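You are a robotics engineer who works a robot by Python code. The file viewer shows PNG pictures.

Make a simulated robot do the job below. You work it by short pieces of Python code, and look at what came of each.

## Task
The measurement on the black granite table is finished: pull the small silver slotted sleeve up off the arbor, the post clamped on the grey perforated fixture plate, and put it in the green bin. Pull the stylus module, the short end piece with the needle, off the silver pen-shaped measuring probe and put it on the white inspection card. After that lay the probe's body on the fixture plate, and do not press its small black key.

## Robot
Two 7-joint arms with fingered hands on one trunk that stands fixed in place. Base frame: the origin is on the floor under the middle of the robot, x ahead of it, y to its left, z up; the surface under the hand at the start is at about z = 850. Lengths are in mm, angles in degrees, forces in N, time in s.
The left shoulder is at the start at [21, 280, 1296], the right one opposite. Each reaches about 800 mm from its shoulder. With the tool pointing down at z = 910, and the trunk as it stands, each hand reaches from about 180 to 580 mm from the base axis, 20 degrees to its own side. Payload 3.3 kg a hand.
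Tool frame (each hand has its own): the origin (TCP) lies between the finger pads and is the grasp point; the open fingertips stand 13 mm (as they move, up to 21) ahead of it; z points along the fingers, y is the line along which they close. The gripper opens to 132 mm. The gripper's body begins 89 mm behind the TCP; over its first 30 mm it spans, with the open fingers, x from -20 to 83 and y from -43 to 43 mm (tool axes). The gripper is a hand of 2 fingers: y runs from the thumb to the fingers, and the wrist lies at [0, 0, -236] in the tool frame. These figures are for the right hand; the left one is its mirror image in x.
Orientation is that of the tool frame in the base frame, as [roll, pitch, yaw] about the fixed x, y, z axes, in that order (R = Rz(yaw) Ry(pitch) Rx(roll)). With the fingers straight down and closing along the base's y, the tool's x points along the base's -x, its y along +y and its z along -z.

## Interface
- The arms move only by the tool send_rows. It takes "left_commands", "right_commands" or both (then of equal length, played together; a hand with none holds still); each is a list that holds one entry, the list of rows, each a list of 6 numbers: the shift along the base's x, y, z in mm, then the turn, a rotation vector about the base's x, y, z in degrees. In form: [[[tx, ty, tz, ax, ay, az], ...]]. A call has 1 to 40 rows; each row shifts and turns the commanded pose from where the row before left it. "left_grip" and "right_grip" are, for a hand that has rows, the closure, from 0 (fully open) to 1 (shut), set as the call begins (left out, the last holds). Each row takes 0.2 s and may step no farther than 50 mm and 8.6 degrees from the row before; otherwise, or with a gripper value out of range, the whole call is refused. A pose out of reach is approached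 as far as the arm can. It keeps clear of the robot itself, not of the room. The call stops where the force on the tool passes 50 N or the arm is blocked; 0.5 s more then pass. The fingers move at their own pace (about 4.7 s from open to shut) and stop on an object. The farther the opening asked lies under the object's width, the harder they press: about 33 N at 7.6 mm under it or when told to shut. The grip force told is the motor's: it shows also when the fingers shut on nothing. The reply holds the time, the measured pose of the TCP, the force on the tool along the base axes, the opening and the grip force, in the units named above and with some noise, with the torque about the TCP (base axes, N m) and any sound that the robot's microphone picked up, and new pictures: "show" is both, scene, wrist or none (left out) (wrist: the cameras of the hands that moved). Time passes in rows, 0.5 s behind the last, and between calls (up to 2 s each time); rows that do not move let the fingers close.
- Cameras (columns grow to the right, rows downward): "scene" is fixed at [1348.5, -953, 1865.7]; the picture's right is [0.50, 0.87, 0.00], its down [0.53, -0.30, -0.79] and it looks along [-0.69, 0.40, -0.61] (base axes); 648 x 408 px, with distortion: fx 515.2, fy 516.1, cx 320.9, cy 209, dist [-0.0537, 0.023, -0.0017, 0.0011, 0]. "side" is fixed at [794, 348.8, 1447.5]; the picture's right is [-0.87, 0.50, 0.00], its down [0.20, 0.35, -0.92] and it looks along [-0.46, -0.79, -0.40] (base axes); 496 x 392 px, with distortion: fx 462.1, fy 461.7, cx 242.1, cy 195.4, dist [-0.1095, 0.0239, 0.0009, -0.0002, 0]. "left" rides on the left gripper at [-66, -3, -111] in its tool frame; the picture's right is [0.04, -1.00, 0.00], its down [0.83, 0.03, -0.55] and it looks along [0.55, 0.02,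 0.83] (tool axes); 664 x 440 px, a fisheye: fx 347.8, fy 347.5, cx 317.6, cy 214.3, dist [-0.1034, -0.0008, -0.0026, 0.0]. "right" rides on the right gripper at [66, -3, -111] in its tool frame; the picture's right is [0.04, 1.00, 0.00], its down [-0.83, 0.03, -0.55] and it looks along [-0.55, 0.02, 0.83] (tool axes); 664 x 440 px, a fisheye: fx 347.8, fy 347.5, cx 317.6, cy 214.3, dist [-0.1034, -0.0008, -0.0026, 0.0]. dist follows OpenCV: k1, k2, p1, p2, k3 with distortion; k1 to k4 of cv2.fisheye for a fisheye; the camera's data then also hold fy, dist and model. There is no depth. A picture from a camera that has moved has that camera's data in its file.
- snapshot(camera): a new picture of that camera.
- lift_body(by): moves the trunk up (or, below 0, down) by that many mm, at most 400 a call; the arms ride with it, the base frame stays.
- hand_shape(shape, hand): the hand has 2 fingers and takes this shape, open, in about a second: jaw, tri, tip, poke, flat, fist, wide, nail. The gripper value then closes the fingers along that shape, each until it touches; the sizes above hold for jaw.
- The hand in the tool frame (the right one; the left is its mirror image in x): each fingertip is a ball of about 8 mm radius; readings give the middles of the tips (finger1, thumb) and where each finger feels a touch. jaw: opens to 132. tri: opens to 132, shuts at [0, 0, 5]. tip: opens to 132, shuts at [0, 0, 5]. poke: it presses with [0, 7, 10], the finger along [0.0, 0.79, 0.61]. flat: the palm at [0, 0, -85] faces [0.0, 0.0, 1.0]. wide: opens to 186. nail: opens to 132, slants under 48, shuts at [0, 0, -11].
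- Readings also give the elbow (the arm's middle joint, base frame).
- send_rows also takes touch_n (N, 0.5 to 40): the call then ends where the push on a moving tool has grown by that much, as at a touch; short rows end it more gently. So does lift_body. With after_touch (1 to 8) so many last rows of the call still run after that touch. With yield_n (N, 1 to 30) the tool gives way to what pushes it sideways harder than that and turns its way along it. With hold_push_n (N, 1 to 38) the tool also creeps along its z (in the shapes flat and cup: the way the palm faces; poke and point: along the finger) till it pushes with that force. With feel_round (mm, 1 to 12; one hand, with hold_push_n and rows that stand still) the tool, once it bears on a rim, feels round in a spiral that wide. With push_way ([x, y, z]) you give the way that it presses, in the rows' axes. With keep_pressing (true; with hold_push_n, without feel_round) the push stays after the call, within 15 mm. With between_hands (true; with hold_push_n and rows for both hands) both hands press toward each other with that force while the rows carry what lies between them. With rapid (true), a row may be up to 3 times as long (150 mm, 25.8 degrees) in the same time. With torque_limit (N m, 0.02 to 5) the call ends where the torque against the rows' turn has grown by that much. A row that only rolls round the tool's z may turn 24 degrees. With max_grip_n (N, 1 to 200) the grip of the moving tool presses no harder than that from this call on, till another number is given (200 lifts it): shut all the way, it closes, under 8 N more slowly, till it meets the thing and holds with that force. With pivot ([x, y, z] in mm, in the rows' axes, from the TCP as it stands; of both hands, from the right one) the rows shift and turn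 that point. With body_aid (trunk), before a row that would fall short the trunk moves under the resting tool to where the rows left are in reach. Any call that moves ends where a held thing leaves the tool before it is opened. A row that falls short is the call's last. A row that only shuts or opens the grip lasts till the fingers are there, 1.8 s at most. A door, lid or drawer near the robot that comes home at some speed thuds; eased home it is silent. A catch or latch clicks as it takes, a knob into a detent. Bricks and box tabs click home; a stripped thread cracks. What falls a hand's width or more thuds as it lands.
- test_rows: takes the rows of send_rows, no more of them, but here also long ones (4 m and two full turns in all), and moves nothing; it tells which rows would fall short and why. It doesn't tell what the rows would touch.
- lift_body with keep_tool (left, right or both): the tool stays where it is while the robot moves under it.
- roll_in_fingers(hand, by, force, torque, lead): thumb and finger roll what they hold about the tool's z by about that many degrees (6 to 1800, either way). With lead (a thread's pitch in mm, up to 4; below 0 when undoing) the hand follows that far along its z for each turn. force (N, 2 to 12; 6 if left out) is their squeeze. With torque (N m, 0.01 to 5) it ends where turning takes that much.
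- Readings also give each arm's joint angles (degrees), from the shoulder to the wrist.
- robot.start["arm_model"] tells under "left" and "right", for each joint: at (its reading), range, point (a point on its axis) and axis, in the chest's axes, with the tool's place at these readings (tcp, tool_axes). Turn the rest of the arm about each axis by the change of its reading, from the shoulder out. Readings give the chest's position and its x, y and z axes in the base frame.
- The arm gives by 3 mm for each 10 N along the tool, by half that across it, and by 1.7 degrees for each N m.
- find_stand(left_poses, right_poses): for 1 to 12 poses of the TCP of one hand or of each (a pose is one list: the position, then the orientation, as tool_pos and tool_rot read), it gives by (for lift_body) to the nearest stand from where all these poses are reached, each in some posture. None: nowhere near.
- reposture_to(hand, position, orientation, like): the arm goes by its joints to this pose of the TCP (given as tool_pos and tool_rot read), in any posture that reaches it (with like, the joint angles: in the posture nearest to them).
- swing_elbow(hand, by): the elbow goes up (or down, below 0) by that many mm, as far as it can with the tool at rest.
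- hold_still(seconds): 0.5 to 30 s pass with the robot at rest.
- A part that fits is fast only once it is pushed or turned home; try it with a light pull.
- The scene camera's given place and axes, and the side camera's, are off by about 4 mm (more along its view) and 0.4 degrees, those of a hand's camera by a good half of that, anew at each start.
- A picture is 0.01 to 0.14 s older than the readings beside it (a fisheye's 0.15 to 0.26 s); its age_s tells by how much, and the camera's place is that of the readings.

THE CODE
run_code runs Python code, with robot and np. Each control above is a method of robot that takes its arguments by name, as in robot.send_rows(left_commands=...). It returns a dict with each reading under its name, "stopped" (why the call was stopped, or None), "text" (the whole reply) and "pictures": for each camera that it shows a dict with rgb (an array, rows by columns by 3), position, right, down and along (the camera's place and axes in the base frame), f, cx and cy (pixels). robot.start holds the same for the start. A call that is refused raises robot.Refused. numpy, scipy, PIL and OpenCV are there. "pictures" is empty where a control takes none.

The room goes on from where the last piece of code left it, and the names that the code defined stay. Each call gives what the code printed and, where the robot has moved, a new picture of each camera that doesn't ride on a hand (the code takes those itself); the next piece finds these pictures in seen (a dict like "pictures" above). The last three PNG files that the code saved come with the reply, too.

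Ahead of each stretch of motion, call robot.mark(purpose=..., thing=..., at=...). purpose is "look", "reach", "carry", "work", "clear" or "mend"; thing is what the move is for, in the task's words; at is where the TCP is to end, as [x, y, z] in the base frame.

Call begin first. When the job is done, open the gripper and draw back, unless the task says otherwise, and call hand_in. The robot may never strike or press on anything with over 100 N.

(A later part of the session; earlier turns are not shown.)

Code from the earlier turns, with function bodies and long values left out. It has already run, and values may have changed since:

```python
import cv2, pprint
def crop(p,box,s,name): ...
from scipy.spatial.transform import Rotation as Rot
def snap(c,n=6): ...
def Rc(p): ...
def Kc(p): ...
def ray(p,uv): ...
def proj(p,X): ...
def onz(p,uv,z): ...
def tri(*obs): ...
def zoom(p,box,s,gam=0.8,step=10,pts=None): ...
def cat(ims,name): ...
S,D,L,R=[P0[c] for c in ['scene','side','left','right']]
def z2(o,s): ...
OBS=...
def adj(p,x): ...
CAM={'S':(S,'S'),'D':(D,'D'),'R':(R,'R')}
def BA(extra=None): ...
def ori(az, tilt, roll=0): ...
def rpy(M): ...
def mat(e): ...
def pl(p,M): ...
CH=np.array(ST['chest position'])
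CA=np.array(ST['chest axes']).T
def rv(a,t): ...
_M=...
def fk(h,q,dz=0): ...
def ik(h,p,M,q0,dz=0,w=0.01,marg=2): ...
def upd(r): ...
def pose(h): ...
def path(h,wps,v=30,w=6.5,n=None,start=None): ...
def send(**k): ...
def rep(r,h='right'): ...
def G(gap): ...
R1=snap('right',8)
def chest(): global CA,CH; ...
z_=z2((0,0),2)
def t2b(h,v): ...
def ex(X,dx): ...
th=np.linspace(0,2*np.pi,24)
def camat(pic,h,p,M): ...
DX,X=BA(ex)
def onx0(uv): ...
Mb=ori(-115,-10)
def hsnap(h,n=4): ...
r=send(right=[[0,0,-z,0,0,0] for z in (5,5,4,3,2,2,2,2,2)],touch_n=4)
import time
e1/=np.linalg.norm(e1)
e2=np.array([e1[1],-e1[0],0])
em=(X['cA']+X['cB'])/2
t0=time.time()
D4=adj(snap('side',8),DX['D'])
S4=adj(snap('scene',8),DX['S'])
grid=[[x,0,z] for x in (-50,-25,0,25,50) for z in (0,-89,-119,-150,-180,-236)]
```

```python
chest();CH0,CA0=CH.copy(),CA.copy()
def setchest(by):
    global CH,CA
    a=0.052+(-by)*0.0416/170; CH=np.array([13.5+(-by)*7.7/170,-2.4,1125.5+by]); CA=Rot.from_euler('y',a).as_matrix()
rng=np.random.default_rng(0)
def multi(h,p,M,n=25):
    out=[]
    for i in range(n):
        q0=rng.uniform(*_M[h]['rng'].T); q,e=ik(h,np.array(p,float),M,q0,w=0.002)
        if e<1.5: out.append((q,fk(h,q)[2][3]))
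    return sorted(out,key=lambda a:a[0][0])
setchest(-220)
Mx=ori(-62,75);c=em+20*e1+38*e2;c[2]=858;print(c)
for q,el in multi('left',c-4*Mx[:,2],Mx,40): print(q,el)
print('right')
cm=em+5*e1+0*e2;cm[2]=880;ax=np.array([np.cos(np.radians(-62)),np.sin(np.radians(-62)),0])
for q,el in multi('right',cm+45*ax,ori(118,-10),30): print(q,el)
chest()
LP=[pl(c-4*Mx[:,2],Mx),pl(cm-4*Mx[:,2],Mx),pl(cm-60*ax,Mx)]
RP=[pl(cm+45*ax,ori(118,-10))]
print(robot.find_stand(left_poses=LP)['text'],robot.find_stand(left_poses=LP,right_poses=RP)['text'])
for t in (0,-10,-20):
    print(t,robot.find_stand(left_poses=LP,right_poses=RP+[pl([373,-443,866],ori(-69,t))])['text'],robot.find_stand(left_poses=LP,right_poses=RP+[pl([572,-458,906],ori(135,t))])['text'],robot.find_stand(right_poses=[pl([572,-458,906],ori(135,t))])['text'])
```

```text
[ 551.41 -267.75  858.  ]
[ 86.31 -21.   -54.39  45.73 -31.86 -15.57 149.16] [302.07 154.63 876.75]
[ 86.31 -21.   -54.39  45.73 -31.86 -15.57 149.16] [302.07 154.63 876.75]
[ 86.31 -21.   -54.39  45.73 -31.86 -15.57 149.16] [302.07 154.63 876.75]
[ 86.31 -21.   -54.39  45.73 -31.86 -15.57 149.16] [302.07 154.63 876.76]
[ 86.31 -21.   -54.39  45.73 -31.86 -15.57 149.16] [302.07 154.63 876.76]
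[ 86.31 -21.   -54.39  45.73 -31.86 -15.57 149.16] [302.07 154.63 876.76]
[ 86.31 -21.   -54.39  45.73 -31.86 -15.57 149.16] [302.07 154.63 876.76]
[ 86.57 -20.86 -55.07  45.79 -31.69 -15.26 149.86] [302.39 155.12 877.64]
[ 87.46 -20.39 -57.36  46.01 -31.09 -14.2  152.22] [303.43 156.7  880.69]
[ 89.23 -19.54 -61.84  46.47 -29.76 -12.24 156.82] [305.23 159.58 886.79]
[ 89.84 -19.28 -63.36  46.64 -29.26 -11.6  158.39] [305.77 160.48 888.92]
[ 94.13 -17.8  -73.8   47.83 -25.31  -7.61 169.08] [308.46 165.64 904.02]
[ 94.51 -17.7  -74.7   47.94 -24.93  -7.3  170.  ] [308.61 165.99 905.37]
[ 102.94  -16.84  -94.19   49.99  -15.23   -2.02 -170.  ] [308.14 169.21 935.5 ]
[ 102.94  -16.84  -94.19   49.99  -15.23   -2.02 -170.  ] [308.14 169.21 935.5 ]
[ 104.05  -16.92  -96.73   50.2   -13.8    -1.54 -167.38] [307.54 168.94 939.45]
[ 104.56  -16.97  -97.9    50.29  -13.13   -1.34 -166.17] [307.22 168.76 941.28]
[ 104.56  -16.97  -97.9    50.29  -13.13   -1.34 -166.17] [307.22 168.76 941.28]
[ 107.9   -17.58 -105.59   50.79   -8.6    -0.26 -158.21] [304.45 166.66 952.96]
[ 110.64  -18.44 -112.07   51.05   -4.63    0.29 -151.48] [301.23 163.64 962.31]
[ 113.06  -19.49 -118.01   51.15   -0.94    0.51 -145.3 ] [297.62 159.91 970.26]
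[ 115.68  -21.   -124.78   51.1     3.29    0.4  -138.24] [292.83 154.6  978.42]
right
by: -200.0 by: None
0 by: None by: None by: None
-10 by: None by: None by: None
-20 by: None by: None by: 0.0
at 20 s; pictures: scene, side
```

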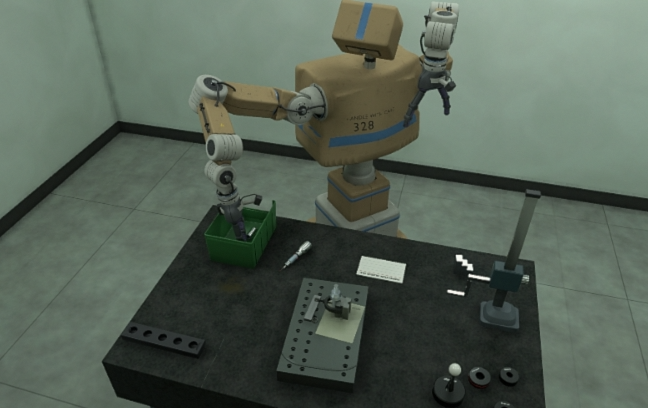

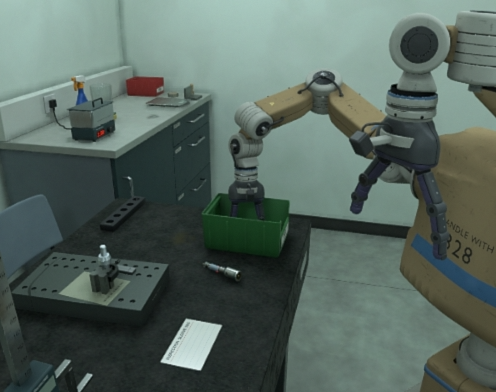

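```python
LF=pl(c-4*Mx[:,2],Mx)
for t in (-10,-20,-30):
  print('pick',t,robot.find_stand(left_poses=[LF],right_poses=[pl([373,-443,866],ori(-69,t))])['text'],'plate',[robot.find_stand(left_poses=[LF],right_poses=[pl([565,-462,906],ori(a,t))])['text'] for a in (120,140,160)])
  for s,d in ((0,0),(0,-20),(0,-40),(-30,-20),(-30,-40),(-60,-40)):
    cm=em+s*e1+d*e2;cm[2]=880
    print(t,s,d,cm,robot.find_stand(left_poses=[LF,pl(cm-4*Mx[:,2],Mx)],right_poses=[pl(cm+45*ax,ori(118,t))])['text'],robot.find_stand(left_poses=[pl(cm-4*Mx[:,2],Mx)],right_poses=[pl(cm+45*ax,ori(118,t))])['text'])
setchest(-200)
for t in (-10,-20,-30):
  for s,d in ((0,0),(0,-30)):
    cm=em+s*e1+d*e2;cm[2]=880
    o=multi('right',cm+45*ax,ori(118,t),15);print(t,s,d,o[:1],o[-1:])
chest()
```

```text
pick -10 by: -200.0 plate ['by: None', 'by: None', 'by: None']
-10 0 0 [ 510.32 -255.29  880.  ] by: None by: -100.0
-10 0 -20 [ 496.09 -241.23  880.  ] by: -200.0 by: -100.0
-10 0 -40 [ 481.86 -227.18  880.  ] by: -200.0 by: -100.0
-10 -30 -20 [ 475.01 -262.58  880.  ] by: -200.0 by: -200.0
-10 -30 -40 [ 460.78 -248.53  880.  ] by: -200.0 by: -200.0
-10 -60 -40 [ 439.7  -269.87  880.  ] by: -200.0 by: -200.0
pick -20 by: -200.0 plate ['by: -200.0', 'by: -200.0', 'by: -200.0']
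-20 0 0 [ 510.32 -255.29  880.  ] by: -200.0 by: -200.0
-20 0 -20 [ 496.09 -241.23  880.  ] by: -200.0 by: -200.0
-20 0 -40 [ 481.86 -227.18  880.  ] by: -200.0 by: -100.0
-20 -30 -20 [ 475.01 -262.58  880.  ] by: -200.0 by: -200.0
-20 -30 -40 [ 460.78 -248.53  880.  ] by: -200.0 by: -200.0
-20 -60 -40 [ 439.7  -269.87  880.  ] by: -200.0 by: -200.0
pick -30 by: -200.0 plate ['by: -200.0', 'by: -200.0', 'by: -200.0']
-30 0 0 [ 510.32 -255.29  880.  ] by: -200.0 by: -200.0
-30 0 -20 [ 496.09 -241.23  880.  ] by: -200.0 by: -200.0
-30 0 -40 [ 481.86 -227.18  880.  ] by: -200.0 by: -200.0
-30 -30 -20 [ 475.01 -262.58  880.  ] by: -200.0 by: -200.0
-30 -30 -40 [ 460.78 -248.53  880.  ] by: -200.0 by: -200.0
-30 -60 -40 [ 439.7  -269.87  880.  ] by: None by: None
-10 0 0 [] []
-10 0 -30 [] []
-20 0 0 [(array([140.32, -17.98, 138.99,  55.96,  63.85,  61.77,  19.56]), array([ 254.62, -207.38, 1109.  ]))] [(array([143.37, -18.44, 145.  ,  61.41,  51.6 ,  63.49,   9.79]), array([ 244.99, -202.89, 1118.02]))]
-20 0 -30 [] []
-30 0 0 [] []
-30 0 -30 [(array([ 144.09,   -6.13, -142.99,   65.04,  -82.  ,   40.  ,  -71.07]), array([ 246.3 , -231.54, 1125.79]))] [(array([ 144.98,   -6.73, -145.  ,   66.26,  -79.53,   41.63,  -69.58]), array([ 243.3 , -229.29, 1128.3 ]))]
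at 20 s; pictures: scene, side
```

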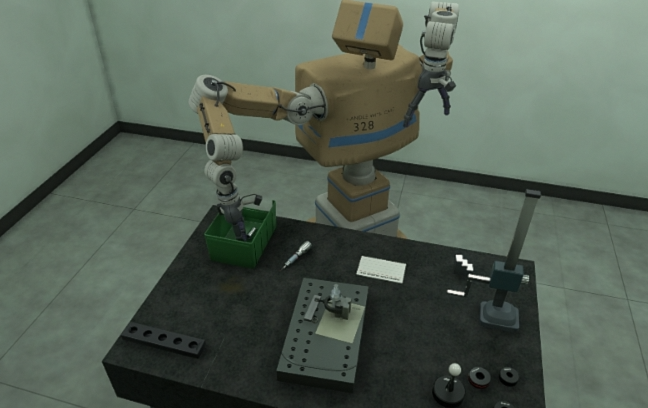

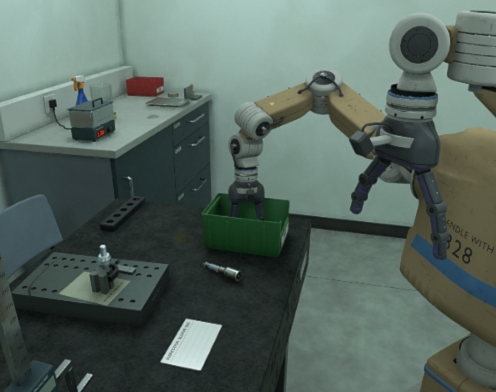

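```python
from scipy.optimize import minimize
def best(h,p,M,q0):
    m=_M[h];lo,hi=m['rng'].T
    def con(x):
        a,B,_=fk(h,x[:7]);return np.r_[(a-p)/5,np.degrees(Rot.from_matrix(B@M.T).as_rotvec())]
    q,e=ik(h,np.array(p,float),M,q0,marg=-15)
    lo=lo.copy();lo[3]=20
    s=minimize(lambda x:-x[7],np.r_[q,-10],method='SLSQP',constraints=[dict(type='eq',fun=con),dict(type='ineq',fun=lambda x:np.r_[x[:7]-lo-x[7],hi-x[:7]-x[7]])],options=dict(maxiter=40))
    ok=np.linalg.norm(con(s.x))<.1
    return (round(float(s.x[7]),1) if ok else None),s.x[:7]
qR=[-45,138,32,80,-60,30,-80];qL=[115,-18,-120,55,0,0,-140]
def axv(az): return np.array([np.cos(np.radians(az)),np.sin(np.radians(az)),0])
def rot(a,d): return Rot.from_rotvec(np.radians(d)*np.array(a,float)).as_matrix()
for by in (0,-100,-150,-200):
    setchest(by);print('== by',by)
    for tl,az in ((70,-62),(74,-62),(74,-70)):
        Mq=ori(az,tl)
        print(' L card',tl,az,[best('left',np.r_[(em+s*e1+d*e2)[:2],858]-4*Mq[:,2],Mq,qL)[0] for s,d in ((0,30),(0,40),(20,30),(20,40),(20,50))],'pull',[best('left',np.r_[(em+s*e1+d*e2)[:2],885]-4*Mq[:,2],Mq,qL)[0] for s,d in ((0,0),(0,-30),(-30,-30))])
    for t in (-10,-20,-30):
        print(' R',t,'pull(d=-15) roll 0/15/30',[best('right',np.r_[(em-15*e2)[:2],885]+45*ax,rot(ax,ro)@ori(118,t),qR)[0] for ro in (0,15,30)],'plate',[best('right',[570,-460,906],ori(a,t),qR)[0] for a in (140,165,190)],'pick',best('right',[373,-443,866],ori(-69,t),[-10,125,0,95,-65,30,90])[0])
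chest()
print((rot(ax,15)@ori(118,-10))[:,2])
```

```text
== by 0
 L card 70 -62 [None, None, None, None, None] pull [5.0, 9.6, 7.2]
 L card 74 -62 [None, None, None, None, None] pull [5.1, 9.1, 6.8]
 L card 74 -70 [None, None, None, None, None] pull [4.3, 9.3, 7.2]
 R -10 pull(d=-15) roll 0/15/30 [-19.1, -1.7, 7.3] plate [-16.3, -12.2, -10.3] pick 19.7
 R -20 pull(d=-15) roll 0/15/30 [-20.3, -5.8, 2.1] plate [-3.7, 3.1, 4.8] pick 16.8
 R -30 pull(d=-15) roll 0/15/30 [-23.9, -11.6, -5.1] plate [1.9, 10.1, 13.2] pick 12.5
== by -100
 L card 70 -62 [2.0, -1.4, 3.5, 0.1, -5.3] pull [9.6, 14.3, 11.7]
 L card 74 -62 [3.0, 0.0, 4.5, 1.5, -2.8] pull [10.1, 14.1, 11.7]
 L card 74 -70 [1.4, -3.5, 2.4, -3.4, None] pull [9.9, 14.1, 12.1]
 R -10 pull(d=-15) roll 0/15/30 [-26.0, -3.0, 10.9] plate [-20.0, -16.7, None] pick 12.9
 R -20 pull(d=-15) roll 0/15/30 [-24.2, -7.0, 4.8] plate [-12.6, -2.8, -1.8] pick 11.2
 R -30 pull(d=-15) roll 0/15/30 [-25.9, -12.5, -3.6] plate [0.8, 11.7, 12.3] pick 6.0
== by -150
 L card 70 -62 [3.6, 0.5, 5.2, 2.1, -2.1] pull [10.7, 15.9, 13.0]
 L card 74 -62 [5.0, 2.3, 6.6, 3.9, 0.5] pull [11.7, 16.2, 13.5]
 L card 74 -70 [4.0, 0.4, 5.2, 1.4, -6.0] pull [11.7, 16.3, 14.1]
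 R -10 pull(d=-15) roll 0/15/30 [-33.3, -6.2, 9.0] plate [-20.6, -10.4, -9.1] pick 7.3
 R -20 pull(d=-15) roll 0/15/30 [-29.9, -9.3, 3.3] plate [-19.2, -10.4, -7.7] pick 3.9
 R -30 pull(d=-15) roll 0/15/30 [-29.0, -14.0, -4.3] plate [-3.6, 7.4, 8.4] pick 3.5
== by -200
 L card 70 -62 [3.9, 0.7, 5.7, 2.5, -1.7] pull [10.9, 16.6, 13.2]
 L card 74 -62 [5.9, 3.2, 7.7, 4.9, 1.5] pull [12.5, 17.6, 14.5]
 L card 74 -70 [5.2, 1.7, 6.5, 2.8, -2.7] pull [12.7, 17.9, 15.5]
 R -10 pull(d=-15) roll 0/15/30 [-38.6, -11.1, 5.9] plate [None, -14.9, None] pick -0.9
 R -20 pull(d=-15) roll 0/15/30 [-40.4, -12.9, 1.0] plate [-24.1, -16.9, -12.3] pick -6.8
 R -30 pull(d=-15) roll 0/15/30 [-35.6, -16.5, -5.5] plate [-12.0, 1.1, 1.9] pick 4.7
[ 0.31 -0.03 -0.95]
at 20 s; pictures: none, as the robot has not moved
```

```python
for by in (0,-150,-180):
    setchest(by);print('== by',by)
    for t in (15,22,30,36):
        print(' R',t,'pull(d=-10) roll 0/10/20',[best('right',np.r_[(em-10*e2)[:2],885]+45*ax,rot(ax,ro)@ori(118,t),qR)[0] for ro in (0,10,20)],'after',[best('right',np.r_[(em-10*e2)[:2],885]+90*ax,rot(ax,ro)@ori(118,t),qR)[0] for ro in (0,10,20)],'plate',[best('right',[570,-460,906],ori(a,t),[-45,138,32,80,-60,30,60])[0] for a in (-40,-15,10,30,50)],'pick',best('right',[373,-443,866],ori(-69,t-5),[-10,125,0,95,-65,30,90])[0])
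chest()
```

```text
== by 0
 R 15 pull(d=-10) roll 0/10/20 [-21.1, -7.9, 3.8] after [-17.4, -11.6, 1.4] plate [-11.6, -4.3, -3.0, -4.5, -4.9] pick 16.5
 R 22 pull(d=-10) roll 0/10/20 [-16.3, -9.5, 2.2] after [None, -10.1, -1.1] plate [-2.0, 4.9, 6.9, 4.6, -0.0] pick 13.5
 R 30 pull(d=-10) roll 0/10/20 [-18.8, -9.0, -0.4] after [None, None, -8.2] plate [1.9, 10.1, 13.1, 10.8, 1.5] pick 8.9
 R 36 pull(d=-10) roll 0/10/20 [None, -12.4, -6.6] after [None, None, None] plate [3.0, 12.7, 16.6, 13.6, 0.4] pick 4.5
== by -150
 R 15 pull(d=-10) roll 0/10/20 [-17.3, -16.0, -1.6] after [None, -11.0, -6.1] plate [-22.0, -16.6, -13.0, -5.3, None] pick 7.1
 R 22 pull(d=-10) roll 0/10/20 [-16.3, -10.0, -3.4] after [None, -10.1, -5.5] plate [-16.8, -6.4, -4.6, -5.3, -2.3] pick 5.8
 R 30 pull(d=-10) roll 0/10/20 [None, -7.6, -2.9] after [None, None, -2.4] plate [-3.6, 7.4, 10.7, 4.4, 3.5] pick 3.4
 R 36 pull(d=-10) roll 0/10/20 [None, -7.7, -0.9] after [None, None, -6.0] plate [0.4, 13.1, 18.9, 13.4, 7.2] pick 1.0
== by -180
 R 15 pull(d=-10) roll 0/10/20 [-18.2, -17.4, -5.4] after [None, -11.6, -8.5] plate [-23.2, -18.5, -7.1, -7.1, None] pick 4.3
 R 22 pull(d=-10) roll 0/10/20 [-18.4, -10.0, -5.8] after [None, -12.0, -4.4] plate [-21.0, -11.7, -8.4, -2.1, None] pick 3.3
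 R 30 pull(d=-10) roll 0/10/20 [None, -8.4, -3.8] after [None, None, -3.5] plate [-7.6, 4.0, 6.0, 0.9, 1.9] pick 1.5
 R 36 pull(d=-10) roll 0/10/20 [None, -9.6, -1.1] after [None, None, None] plate [-2.0, 10.5, 15.6, 9.2, 6.2] pick -0.5
at 20 s; pictures: none, as the robot has not moved
```

```python
for by in (0,-150):
    setchest(by);print('== by',by)
    for t in (30,):
      for s,d in ((0,0),(0,-15),(-20,-15),(-20,0)):
        cm=np.r_[(em+s*e1+d*e2)[:2],897]
        print(' R',s,d,'pull roll 30/45/60',[best('right',cm+45*ax,rot(ax,ro)@ori(118,t),qR)[0] for ro in (30,45,60)],'after',[best('right',cm+90*ax,rot(ax,ro)@ori(118,t),qR)[0] for ro in (30,45,60)],'L',best('left',cm,ori(-62,74),qL)[0])
    print(best('right',cm+45*ax,rot(ax,45)@ori(118,30),qR))
chest()
R1a=adj(CAM['R1'][0],DX['R']);Ra=adj(CAM['R'][0],DX['R']);Sa,Da=adj(S,DX['S']),adj(D,DX['D'])
PR={}
for n,o in dict(rear=[(Sa,(308,244)),(Ra,(319,54)),(Da,(238,275.2)),(R1a,(318.5,73.3))],bluer=[(Sa,(295.7,255.3)),(Ra,(280.3,66.7)),(Da,(217.8,268.3)),(R1a,(260.3,93))],bluef=[(Sa,(289.5,261)),(Ra,(261.7,73.7)),(Da,(209.3,265.3)),(R1a,(233.7,103.5))]).items():
    PR[n],e=tri(*o);print(n,PR[n],e)
print(X['ruby'])
dd=X['ruby']-PR['rear'];print(np.linalg.norm(dd),np.degrees(np.arctan2(dd[1],dd[0])),np.degrees(np.arcsin(dd[2]/np.linalg.norm(dd))))
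print('thick front',onz(R1a,(285.3,84.5),861),'key',onz(R1a,(269.7,89.7),867))
```

```text
== by 0
 R 0 0 pull roll 30/45/60 [3.1, 2.7, -4.2] after [-5.6, -6.3, -14.8] L 4.9
 R 0 -15 pull roll 30/45/60 [5.3, 5.6, -1.2] after [-1.6, -2.2, -10.1] L 7.4
 R -20 -15 pull roll 30/45/60 [7.9, 8.0, 0.8] after [1.1, 0.2, -8.3] L 5.8
 R -20 0 pull roll 30/45/60 [5.7, 5.1, -2.3] after [-2.9, -3.9, -13.1] L 3.3
(5.1, array([-60.88, 135.76,  11.32,  76.22,  31.18,  42.59, -54.5 ]))
== by -150
 R 0 0 pull roll 30/45/60 [5.0, 19.7, 24.8] after [2.8, 15.9, 19.1] L 11.1
 R 0 -15 pull roll 30/45/60 [7.2, 21.3, 26.7] after [3.7, 18.0, 22.6] L 13.7
 R -20 -15 pull roll 30/45/60 [10.3, 24.3, 30.2] after [6.2, 20.7, 25.9] L 11.9
 R -20 0 pull roll 30/45/60 [7.9, 22.6, 28.2] after [5.1, 18.5, 22.3] L 9.2
(22.6, array([-43.43, 124.43,  44.66,  80.16, -27.49,  53.56, -75.18]))
rear [ 361.7  -419.65  863.81] [0.17 1.01 0.35 0.92]
bluer [ 383.3  -472.31  859.97] [0.82 0.49 2.43 2.04]
bluef [ 393.57 -498.    857.85] [1.3  0.22 1.84 1.97]
[ 407.25 -534.26  852.61]
123.83499124622446 -68.32700799447595 -5.18674686914429
thick front [ 372.81 -449.32  861.  ] key [ 376.53 -462.65  867.  ]
at 20 s; pictures: none, as the robot has not moved
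```

```python
pa=dd/np.linalg.norm(dd)
gc=PR['rear']+25*pa
Mp=ori(-68.3,25)
hov=gc-(4.5+50)*Mp[:,2]
p,M=pose('right')
rows1=path('right',[([250,-570,978],Mb)],v=30)
rows2=path('right',[([305,-505,984],ori(-92,7)),([352,-432,960],ori(-72,22)),(hov,Mp)],start=(np.array([250,-570,978.]),Mb),v=28)
print(robot.test_rows(right_commands=[rows1+rows2+[list(50*Mp[:,2])+[0,0,0]]])['text'])
robot.mark(purpose='clear',thing='silver slotted sleeve',at=[250,-570,978])
r=send(right=rows1,right_grip=G(46));assert not r['stopped'],r['text']
zoom(hsnap('right',2),(0,0,664,440),1,step=50).save('c.png')
robot.mark(purpose='reach',thing="measuring probe's body",at=(gc-4.5*Mp[:,2]).tolist())
r=send(right=rows2);rep(r);print(hov)
raw6=camat(snap('right',8),'right',*pose('right'));R6=adj(raw6,DX['R'])
zoom(R6,(0,0,664,440),2,step=50).save('a.png')
zoom(R6,(250,110,390,320),6,pts=[PR['rear']+k*pa for k in (0,25,57,85,123.8)]).save('b.png')
```

```text
every row is in reach
right fingertips at the last pose, as now bent (base frame): [[377.0, -441.0, 860.0], [368.0, -444.0, 861.0]]
t: 24.2
right_tool_pos: [362.4, -421.1, 910.3]
right_tool_rot: [180.0, 24.8, 111.5]
right_contact_force: [0.7, -0.5, 0.8]
right_moment: [-0.01, -0.01, -0.01]
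right_finger_gap: 46.0
right_grasp_force: 0.1
right_shape: jaw
right_fingertips: [[0.3, 31.0, 4.7], [0.2, -30.8, 4.9]]
right_joint angles: [-37.4, 144.8, 34.7, 126.4, -71.5, 4.9, 142.5]
right_elbow: [208.9, -434.1, 1298.2]
right joints allow a turn about the tool's z of: [30.0, -310.0]
[ 362.38 -421.39  910.94]
at 24 s; pictures: scene, side, c.png, a.png, b.png
```

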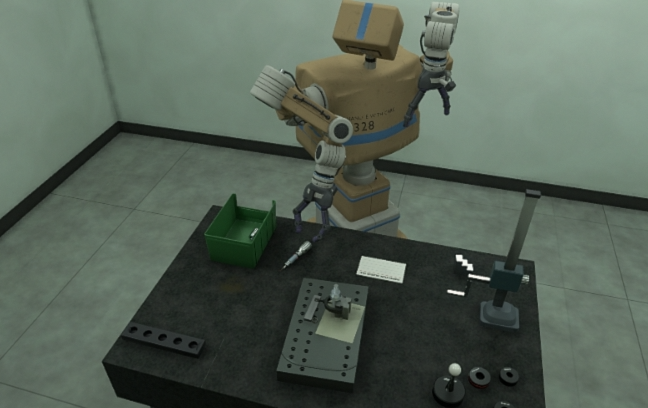

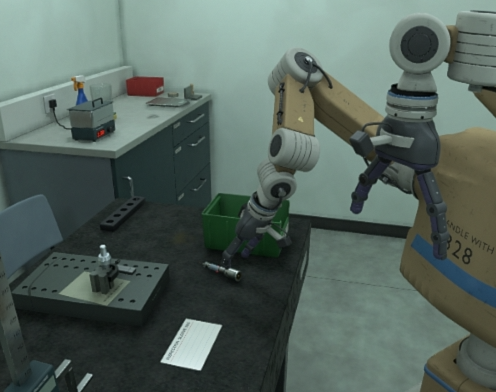

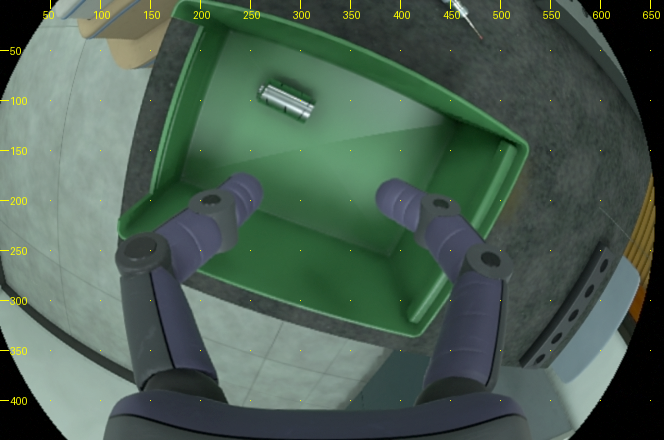

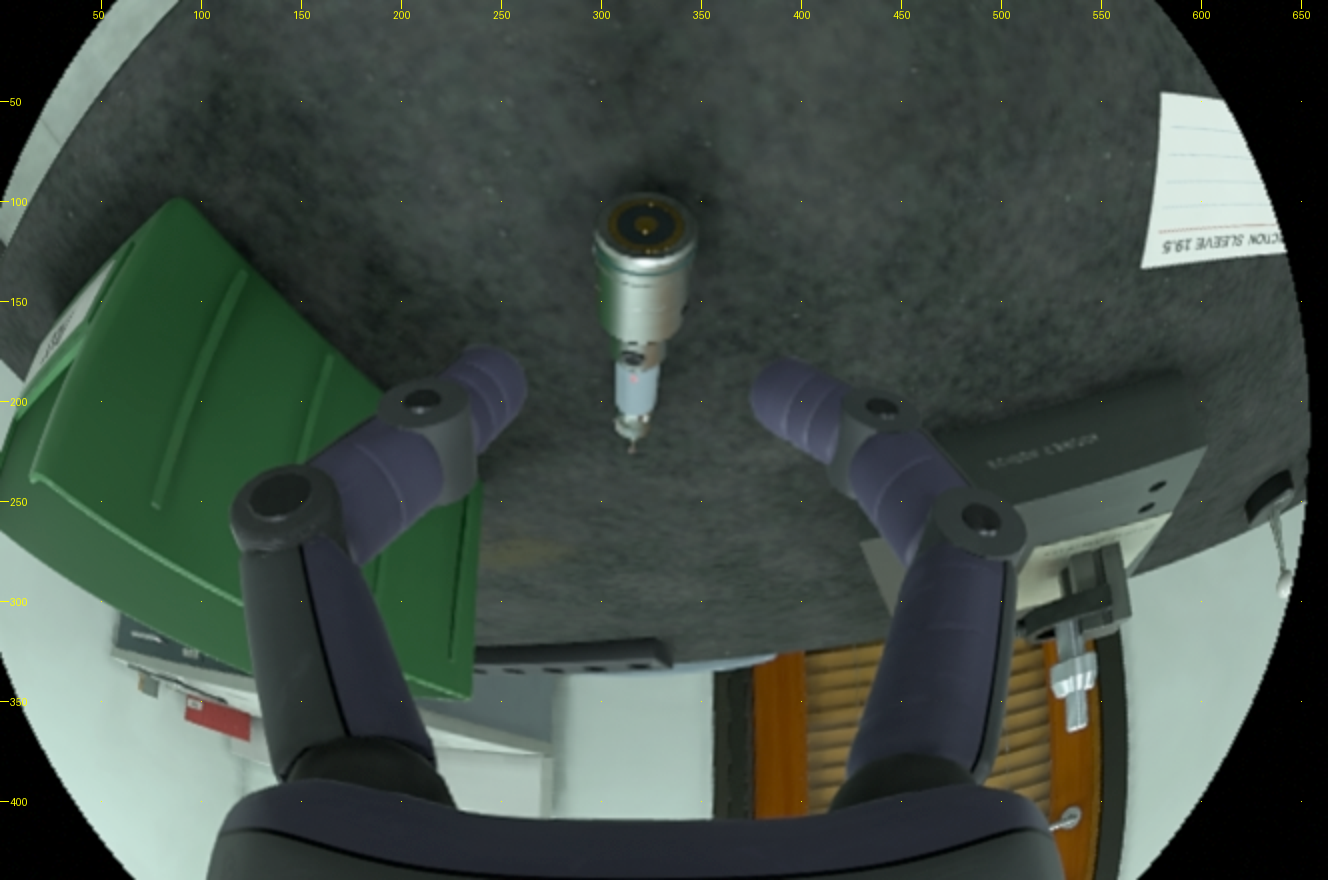

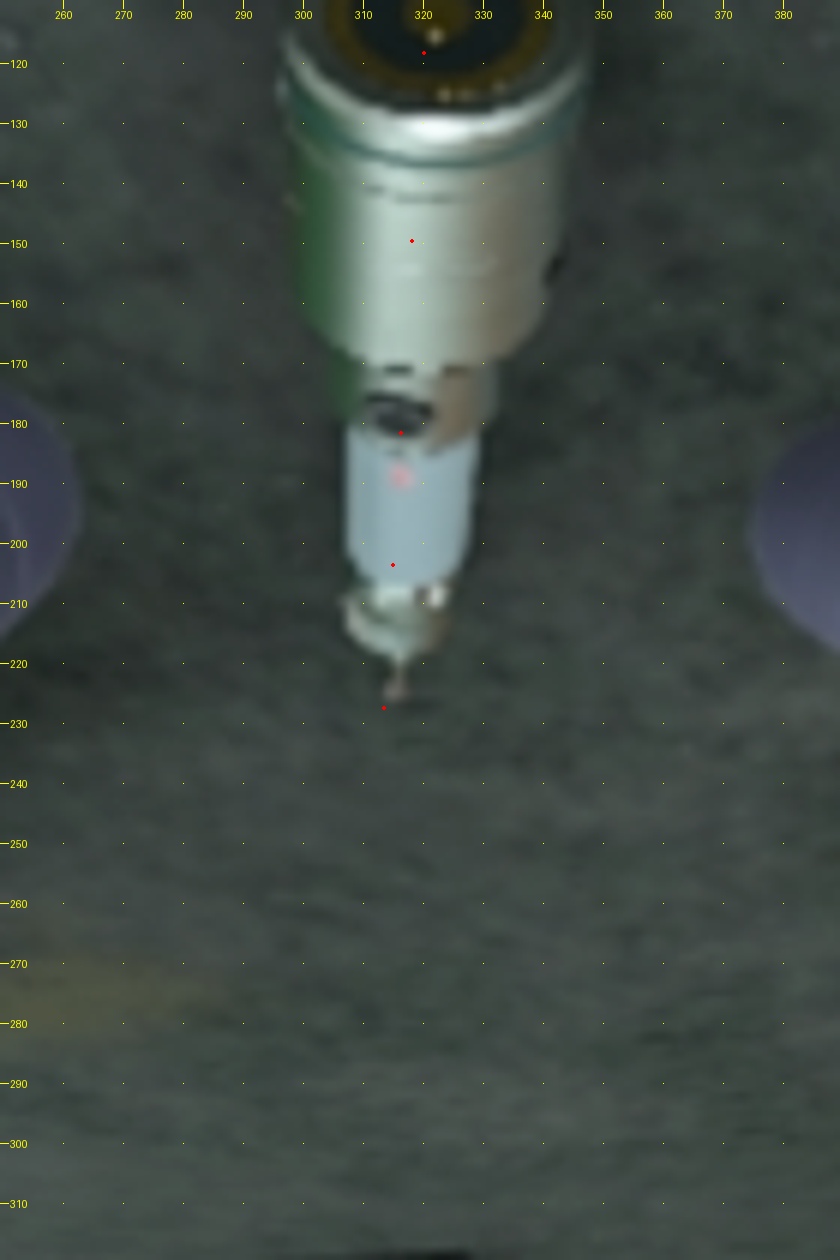

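```python
raw6=camat(snap('right',20),'right',*pose('right'));R6=adj(raw6,DX['R'])
D6=adj(snap('side',20),DX['D']);S6=adj(snap('scene',20),DX['S']);L6=hsnap('left',12)
zoom(R6,(285,88,360,200),11,gam=.65).save('a.png')
cat([zoom(D6,(198,252,246,288),16,gam=.65),zoom(S6,(276,236,316,274),16,gam=.65)],'b.png')
u,v=proj(L6,gc).astype(int);print(u,v)
cat([zoom(L6,(0,0,664,440),1,step=50),zoom(R1,(255,55,330,105),10,gam=.55)],'c.png')
print('spot',tri((R6,(342,154)),(D6,(225.8,272.3))))
print('key',tri((R6,(316,178.5)),(R1a,(269.7,89.7))))
```

```text
578 84
spot (array([ 382.17, -437.78,  866.56]), array([1.61, 1.61]))
key (array([ 377.73, -462.82,  864.45]), array([0.65, 0.65]))
at 24 s; pictures: a.png, b.png, c.png
```

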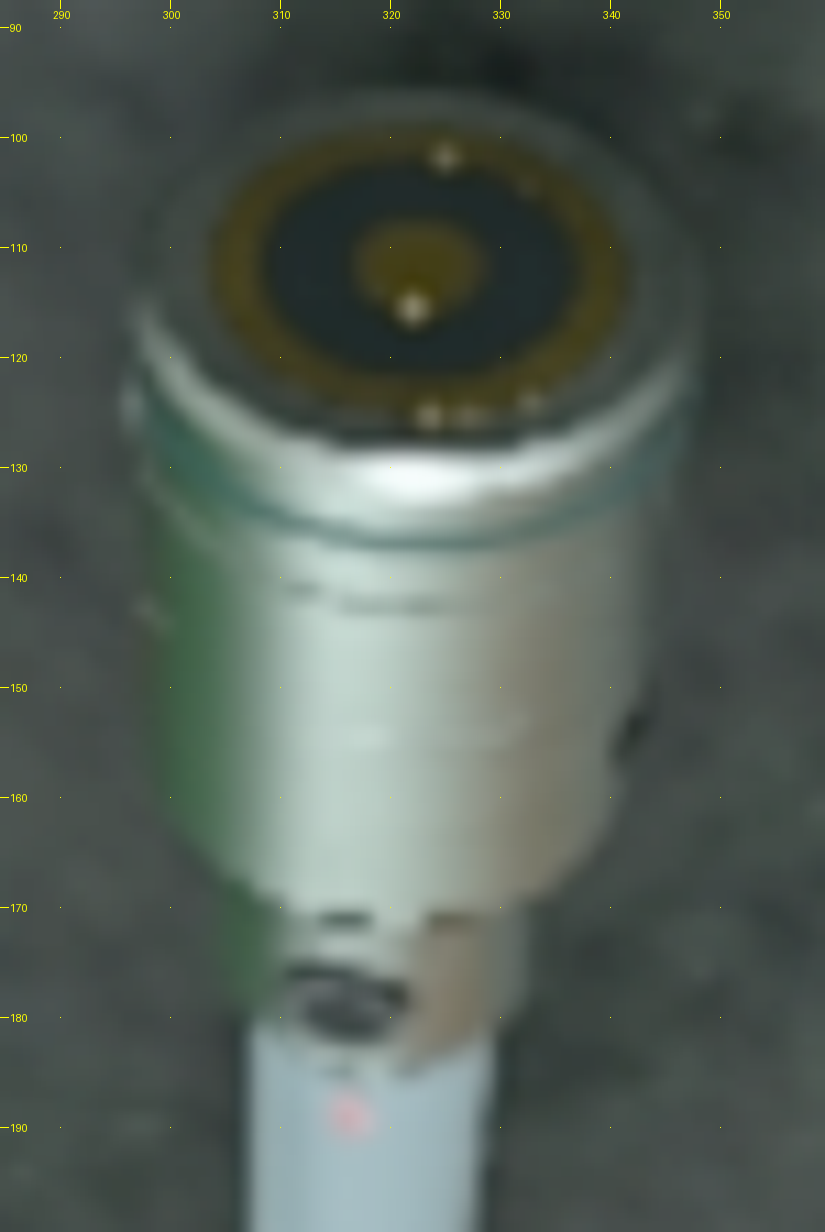

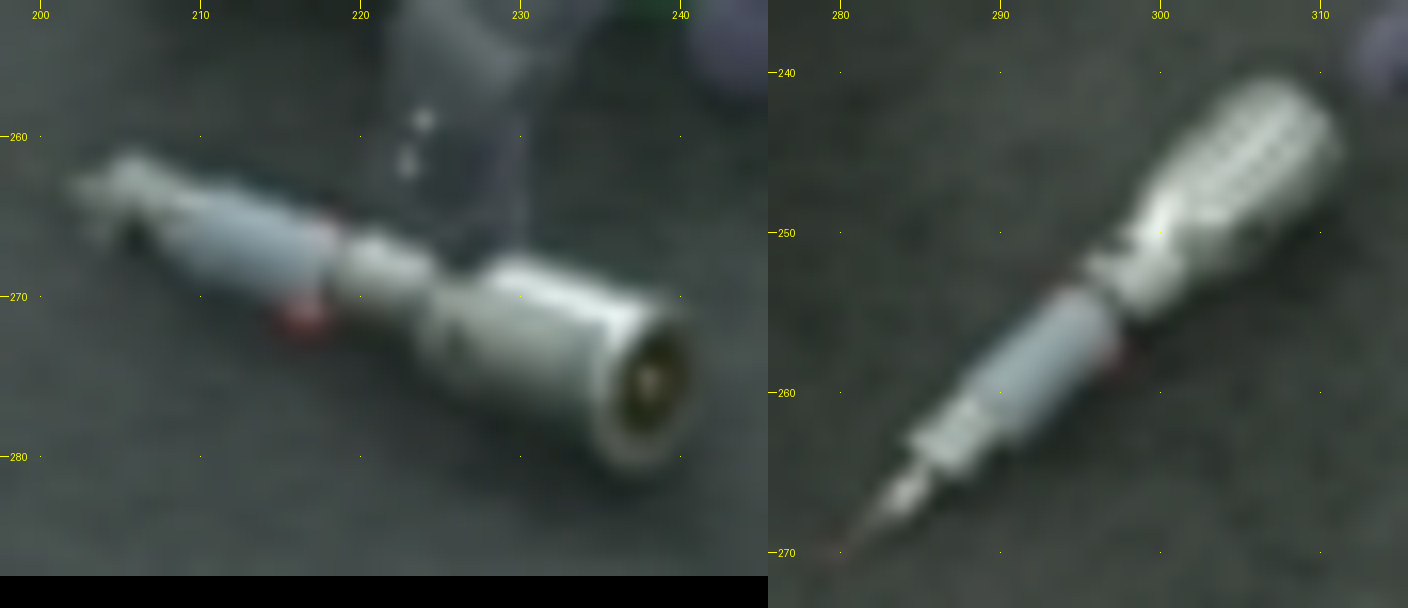

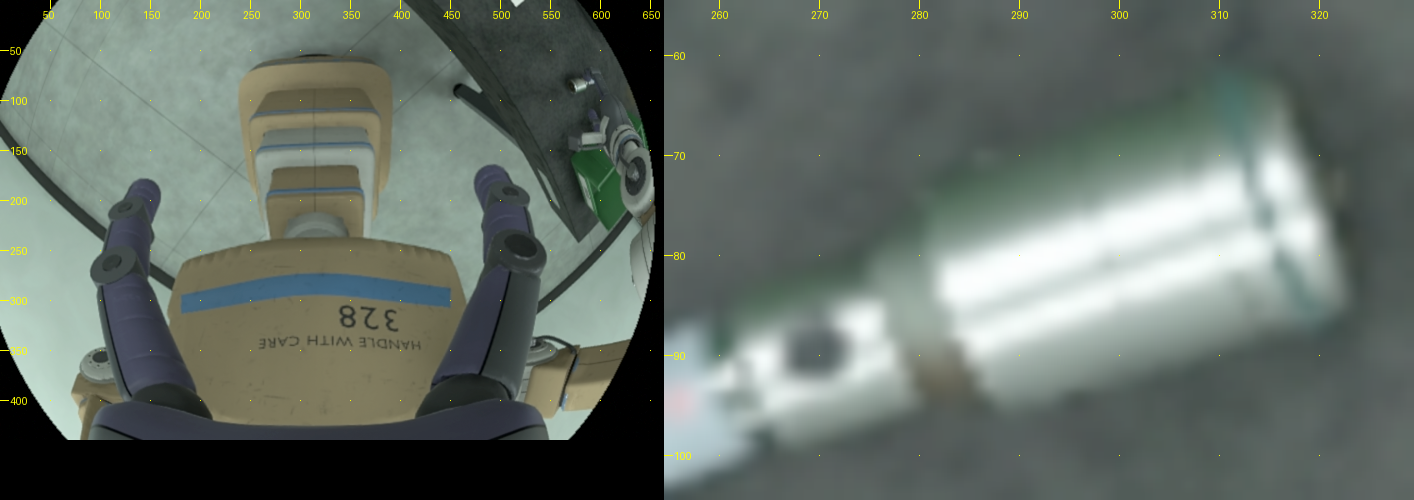

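```python
CAM['R6']=(raw6,'R')
OBS['rear']=dict(R6=(322.5,112.0),D=(237.9,275.3),R1=(320.2,73.8))
for n,uv in dict(ruby=(315.3,224.6),cA=z_(1161,92),cD=z_(1141,269),p2=z_(1206,447),h3=z_(1158,486),h4=z_(1146,508),p1=z_(860,542)).items(): OBS[n]['R6']=uv
DX,X=BA(ex);pprint.pprint(DX)
for n in ['rear','ruby','cA','cD','p2','p1','h3','sl']:
    print(n,X[n],{c:np.round(proj(adj(CAM[c][0],DX[CAM[c][1]]),X[n])-uv,1).tolist() for c,uv in OBS[n].items()})
print(ex(X,DX))
R6=adj(raw6,DX['R']);R1a=adj(CAM['R1'][0],DX['R'])
dd=X['ruby']-X['rear'];pa=dd/np.linalg.norm(dd);print(np.linalg.norm(dd),np.degrees(np.arctan2(dd[1],dd[0])),np.degrees(np.arcsin(pa[2])))
def rings(o,a,spec):
    u=np.cross(a,[0,0,1.]);u/=np.linalg.norm(u);v=np.cross(u,a)
    return [o+k*a+r*(np.cos(t)*u+np.sin(t)*v) for k,r in spec for t in th]
SP=[(1,12.4),(34,11.8),(41,8),(58,7),(85,6.8),(99,5)]
cat([zoom(R6,(280,88,365,235),7,gam=.65,pts=rings(X['rear'],pa,SP)),zoom(R1a,(195,55,330,125),6,gam=.65,pts=rings(X['rear'],pa,SP))],'a.png')
p,M=pose('right');print('rear,ruby in tool',(X['rear']-p)@M,(X['ruby']-p)@M)
```

```text
cost 40.30432340753949 250
{'D': array([  0.31,   1.02, -12.63,   0.02,  -0.07,   0.19]),
 'L': array([-0., -0., -0.,  0.,  0., -0.]),
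 'R': array([-0.6 , -0.69, -6.56,  0.09,  0.12,  0.3 ]),
 'S': array([ 0.32,  0.97, -7.17, -0.41,  0.23, -0.27])}
rear [ 362.49 -418.19  860.95] {'R6': [0.0, 0.5], 'D': [0.2, 0.3], 'R1': [-0.0, -0.0]}
ruby [ 408.57 -534.07  850.43] {'S': [0.1, 0.1], 'R': [-0.2, -0.2], 'R1': [1.3, 0.7], 'R6': [-0.1, 0.2]}
cA [ 467.09 -300.17  846.85] {'S': [0.1, 0.0], 'D': [-0.1, -0.1], 'R': [0.1, -0.2], 'R1': [-0.2, 0.5], 'R6': [0.1, -0.0]}
cD [ 522.16 -355.4   846.92] {'S': [0.1, 0.1], 'D': [0.0, 0.2], 'R': [0.1, -0.3], 'R1': [0.1, 1.1], 'R6': [-0.5, 0.6]}
p2 [ 607.36 -374.82  886.89] {'S': [0.0, -0.4], 'D': [-0.4, -0.2], 'R': [-0.2, -0.2], 'R1': [0.5, 0.5], 'R6': [0.9, -0.4]}
p1 [ 495.35 -507.13  886.51] {'S': [0.0, -0.4], 'D': [-0.0, -0.3], 'R': [0.2, 0.1], 'R1': [0.2, 1.0], 'R6': [-1.0, 0.7]}
h3 [ 612.61 -411.75  886.99] {'S': [0.1, 0.1], 'D': [0.1, 0.1], 'R': [-0.0, -0.1], 'R1': [0.5, 0.6], 'R6': [-0.6, 0.7]}
sl [ 639.76 -496.44  998.49] {'S': [0.0, -0.3], 'D': [0.1, 0.0], 'R': [-0.2, 0.3], 'R1': [0.3, 1.7], 'R2': [-0.1, -4.1], 'R3': [-0.0, -0.0]}
[-0.93 -0.4   0.64  0.12 -0.98  0.05  0.33 -0.34 -0.18 -0.56  0.13  0.49]
125.15501216155643 -68.3163734992472 -4.824127117592118
rear,ruby in tool [23.13  1.15 43.67] [-85.67   1.55 105.54]
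at 24 s; pictures: a.png
```

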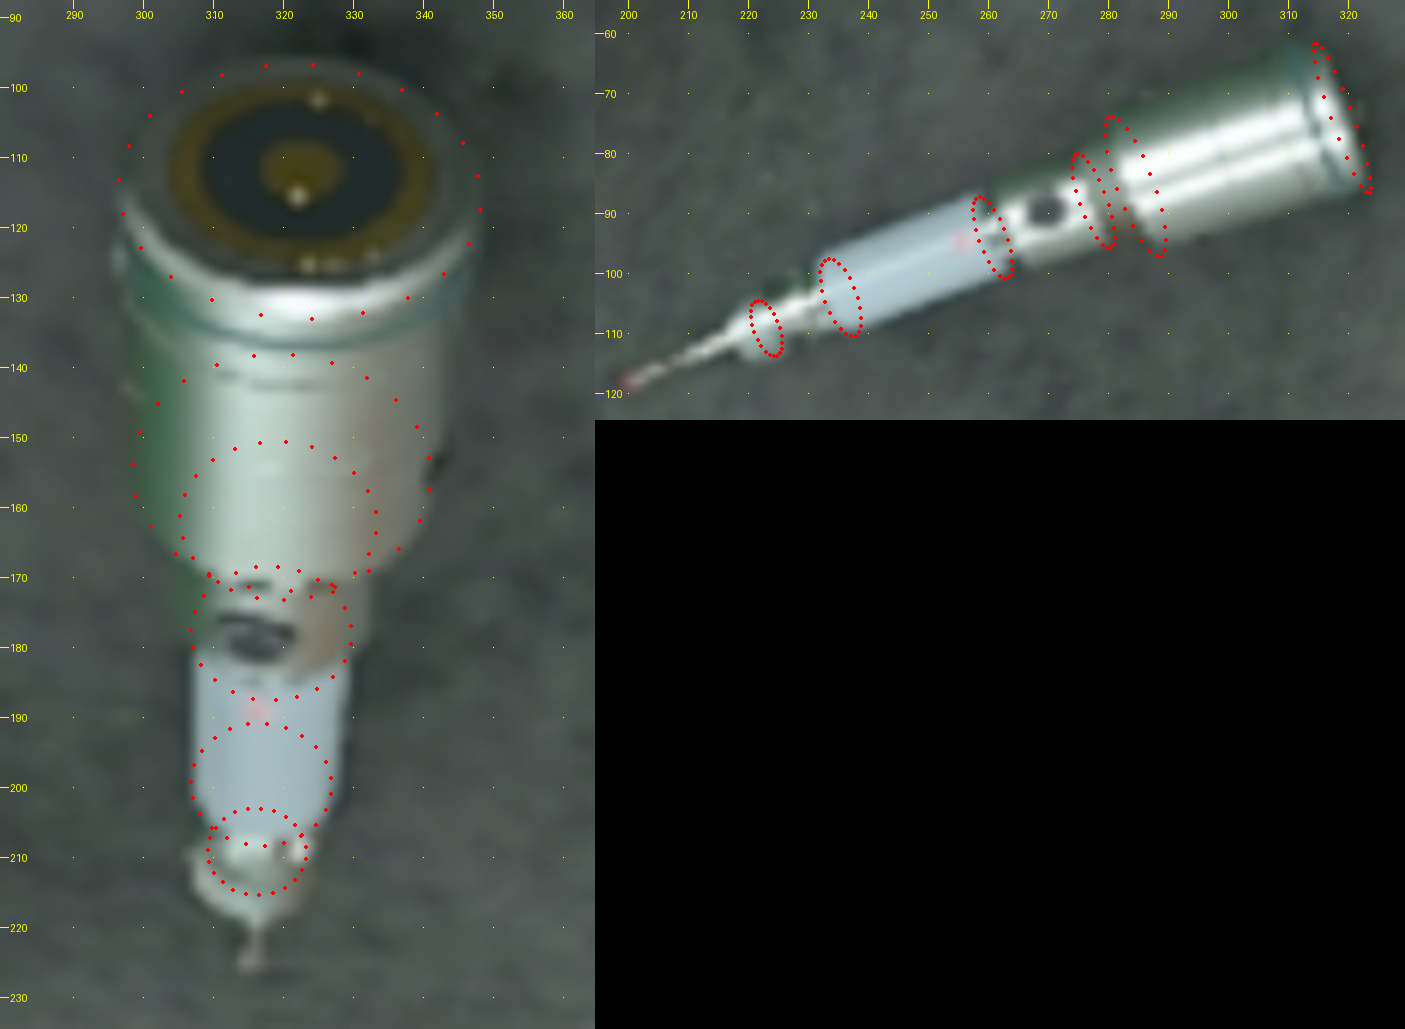

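```python
gc=X['rear']+20*pa; gc[2]=859.5
tg=gc-4.8*Mp[:,2]
robot.mark(purpose='reach',thing="measuring probe's body",at=tg.tolist())
r=send(right=path('right',[(tg,Mp)],v=14),right_grip=G(38));rep(r);print(tg)
s7=snap('right',10);raw7=camat(s7,'right',*pose('right'));R7=adj(raw7,DX['R']);print(s7['position']-raw7['position'])
tips=t2b('right',[[0,27,4.8],[0,-27,4.8],[0,0,4.8]])
zoom(R7,(225,110,415,300),6,gam=.65,pts=rings(X['rear'],pa,[(0,0),(1,12.4),(34,11.8),(125,0)])+list(tips)).save('a.png')
D7=adj(snap('side',12),DX['D']);S7=adj(snap('scene',12),DX['S'])
cat([zoom(D7,(198,246,250,292),14,gam=.55,pts=tips),zoom(S7,(276,226,326,274),14,gam=.55,pts=tips)],'b.png')
```

```text
t: 25.5
right_tool_pos: [370.0, -433.6, 865.8]
right_tool_rot: [179.9, 25.1, 111.9]
right_contact_force: [-1.2, -1.1, 5.6]
right_moment: [-0.04, 0.11, -0.01]
right_finger_gap: 38.5
right_grasp_force: 0.0
right_shape: jaw
right_fingertips: [[-0.8, 26.0, 5.6], [-0.2, -27.1, 4.0]]
right_touch: [[4.3, 25.5, 14.4], [4.6, -29.7, 14.4]]
right_joint angles: [-46.3, 142.7, 33.8, 123.3, -69.8, -3.8, 140.9]
right_elbow: [224.8, -442.3, 1265.4]
right joints allow a turn about the tool's z of: [30.0, -310.0]
[ 369.1  -434.82  863.85]
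[-0.18 -0.05 -0.92]
at 26 s; pictures: scene, side, a.png, b.png
```

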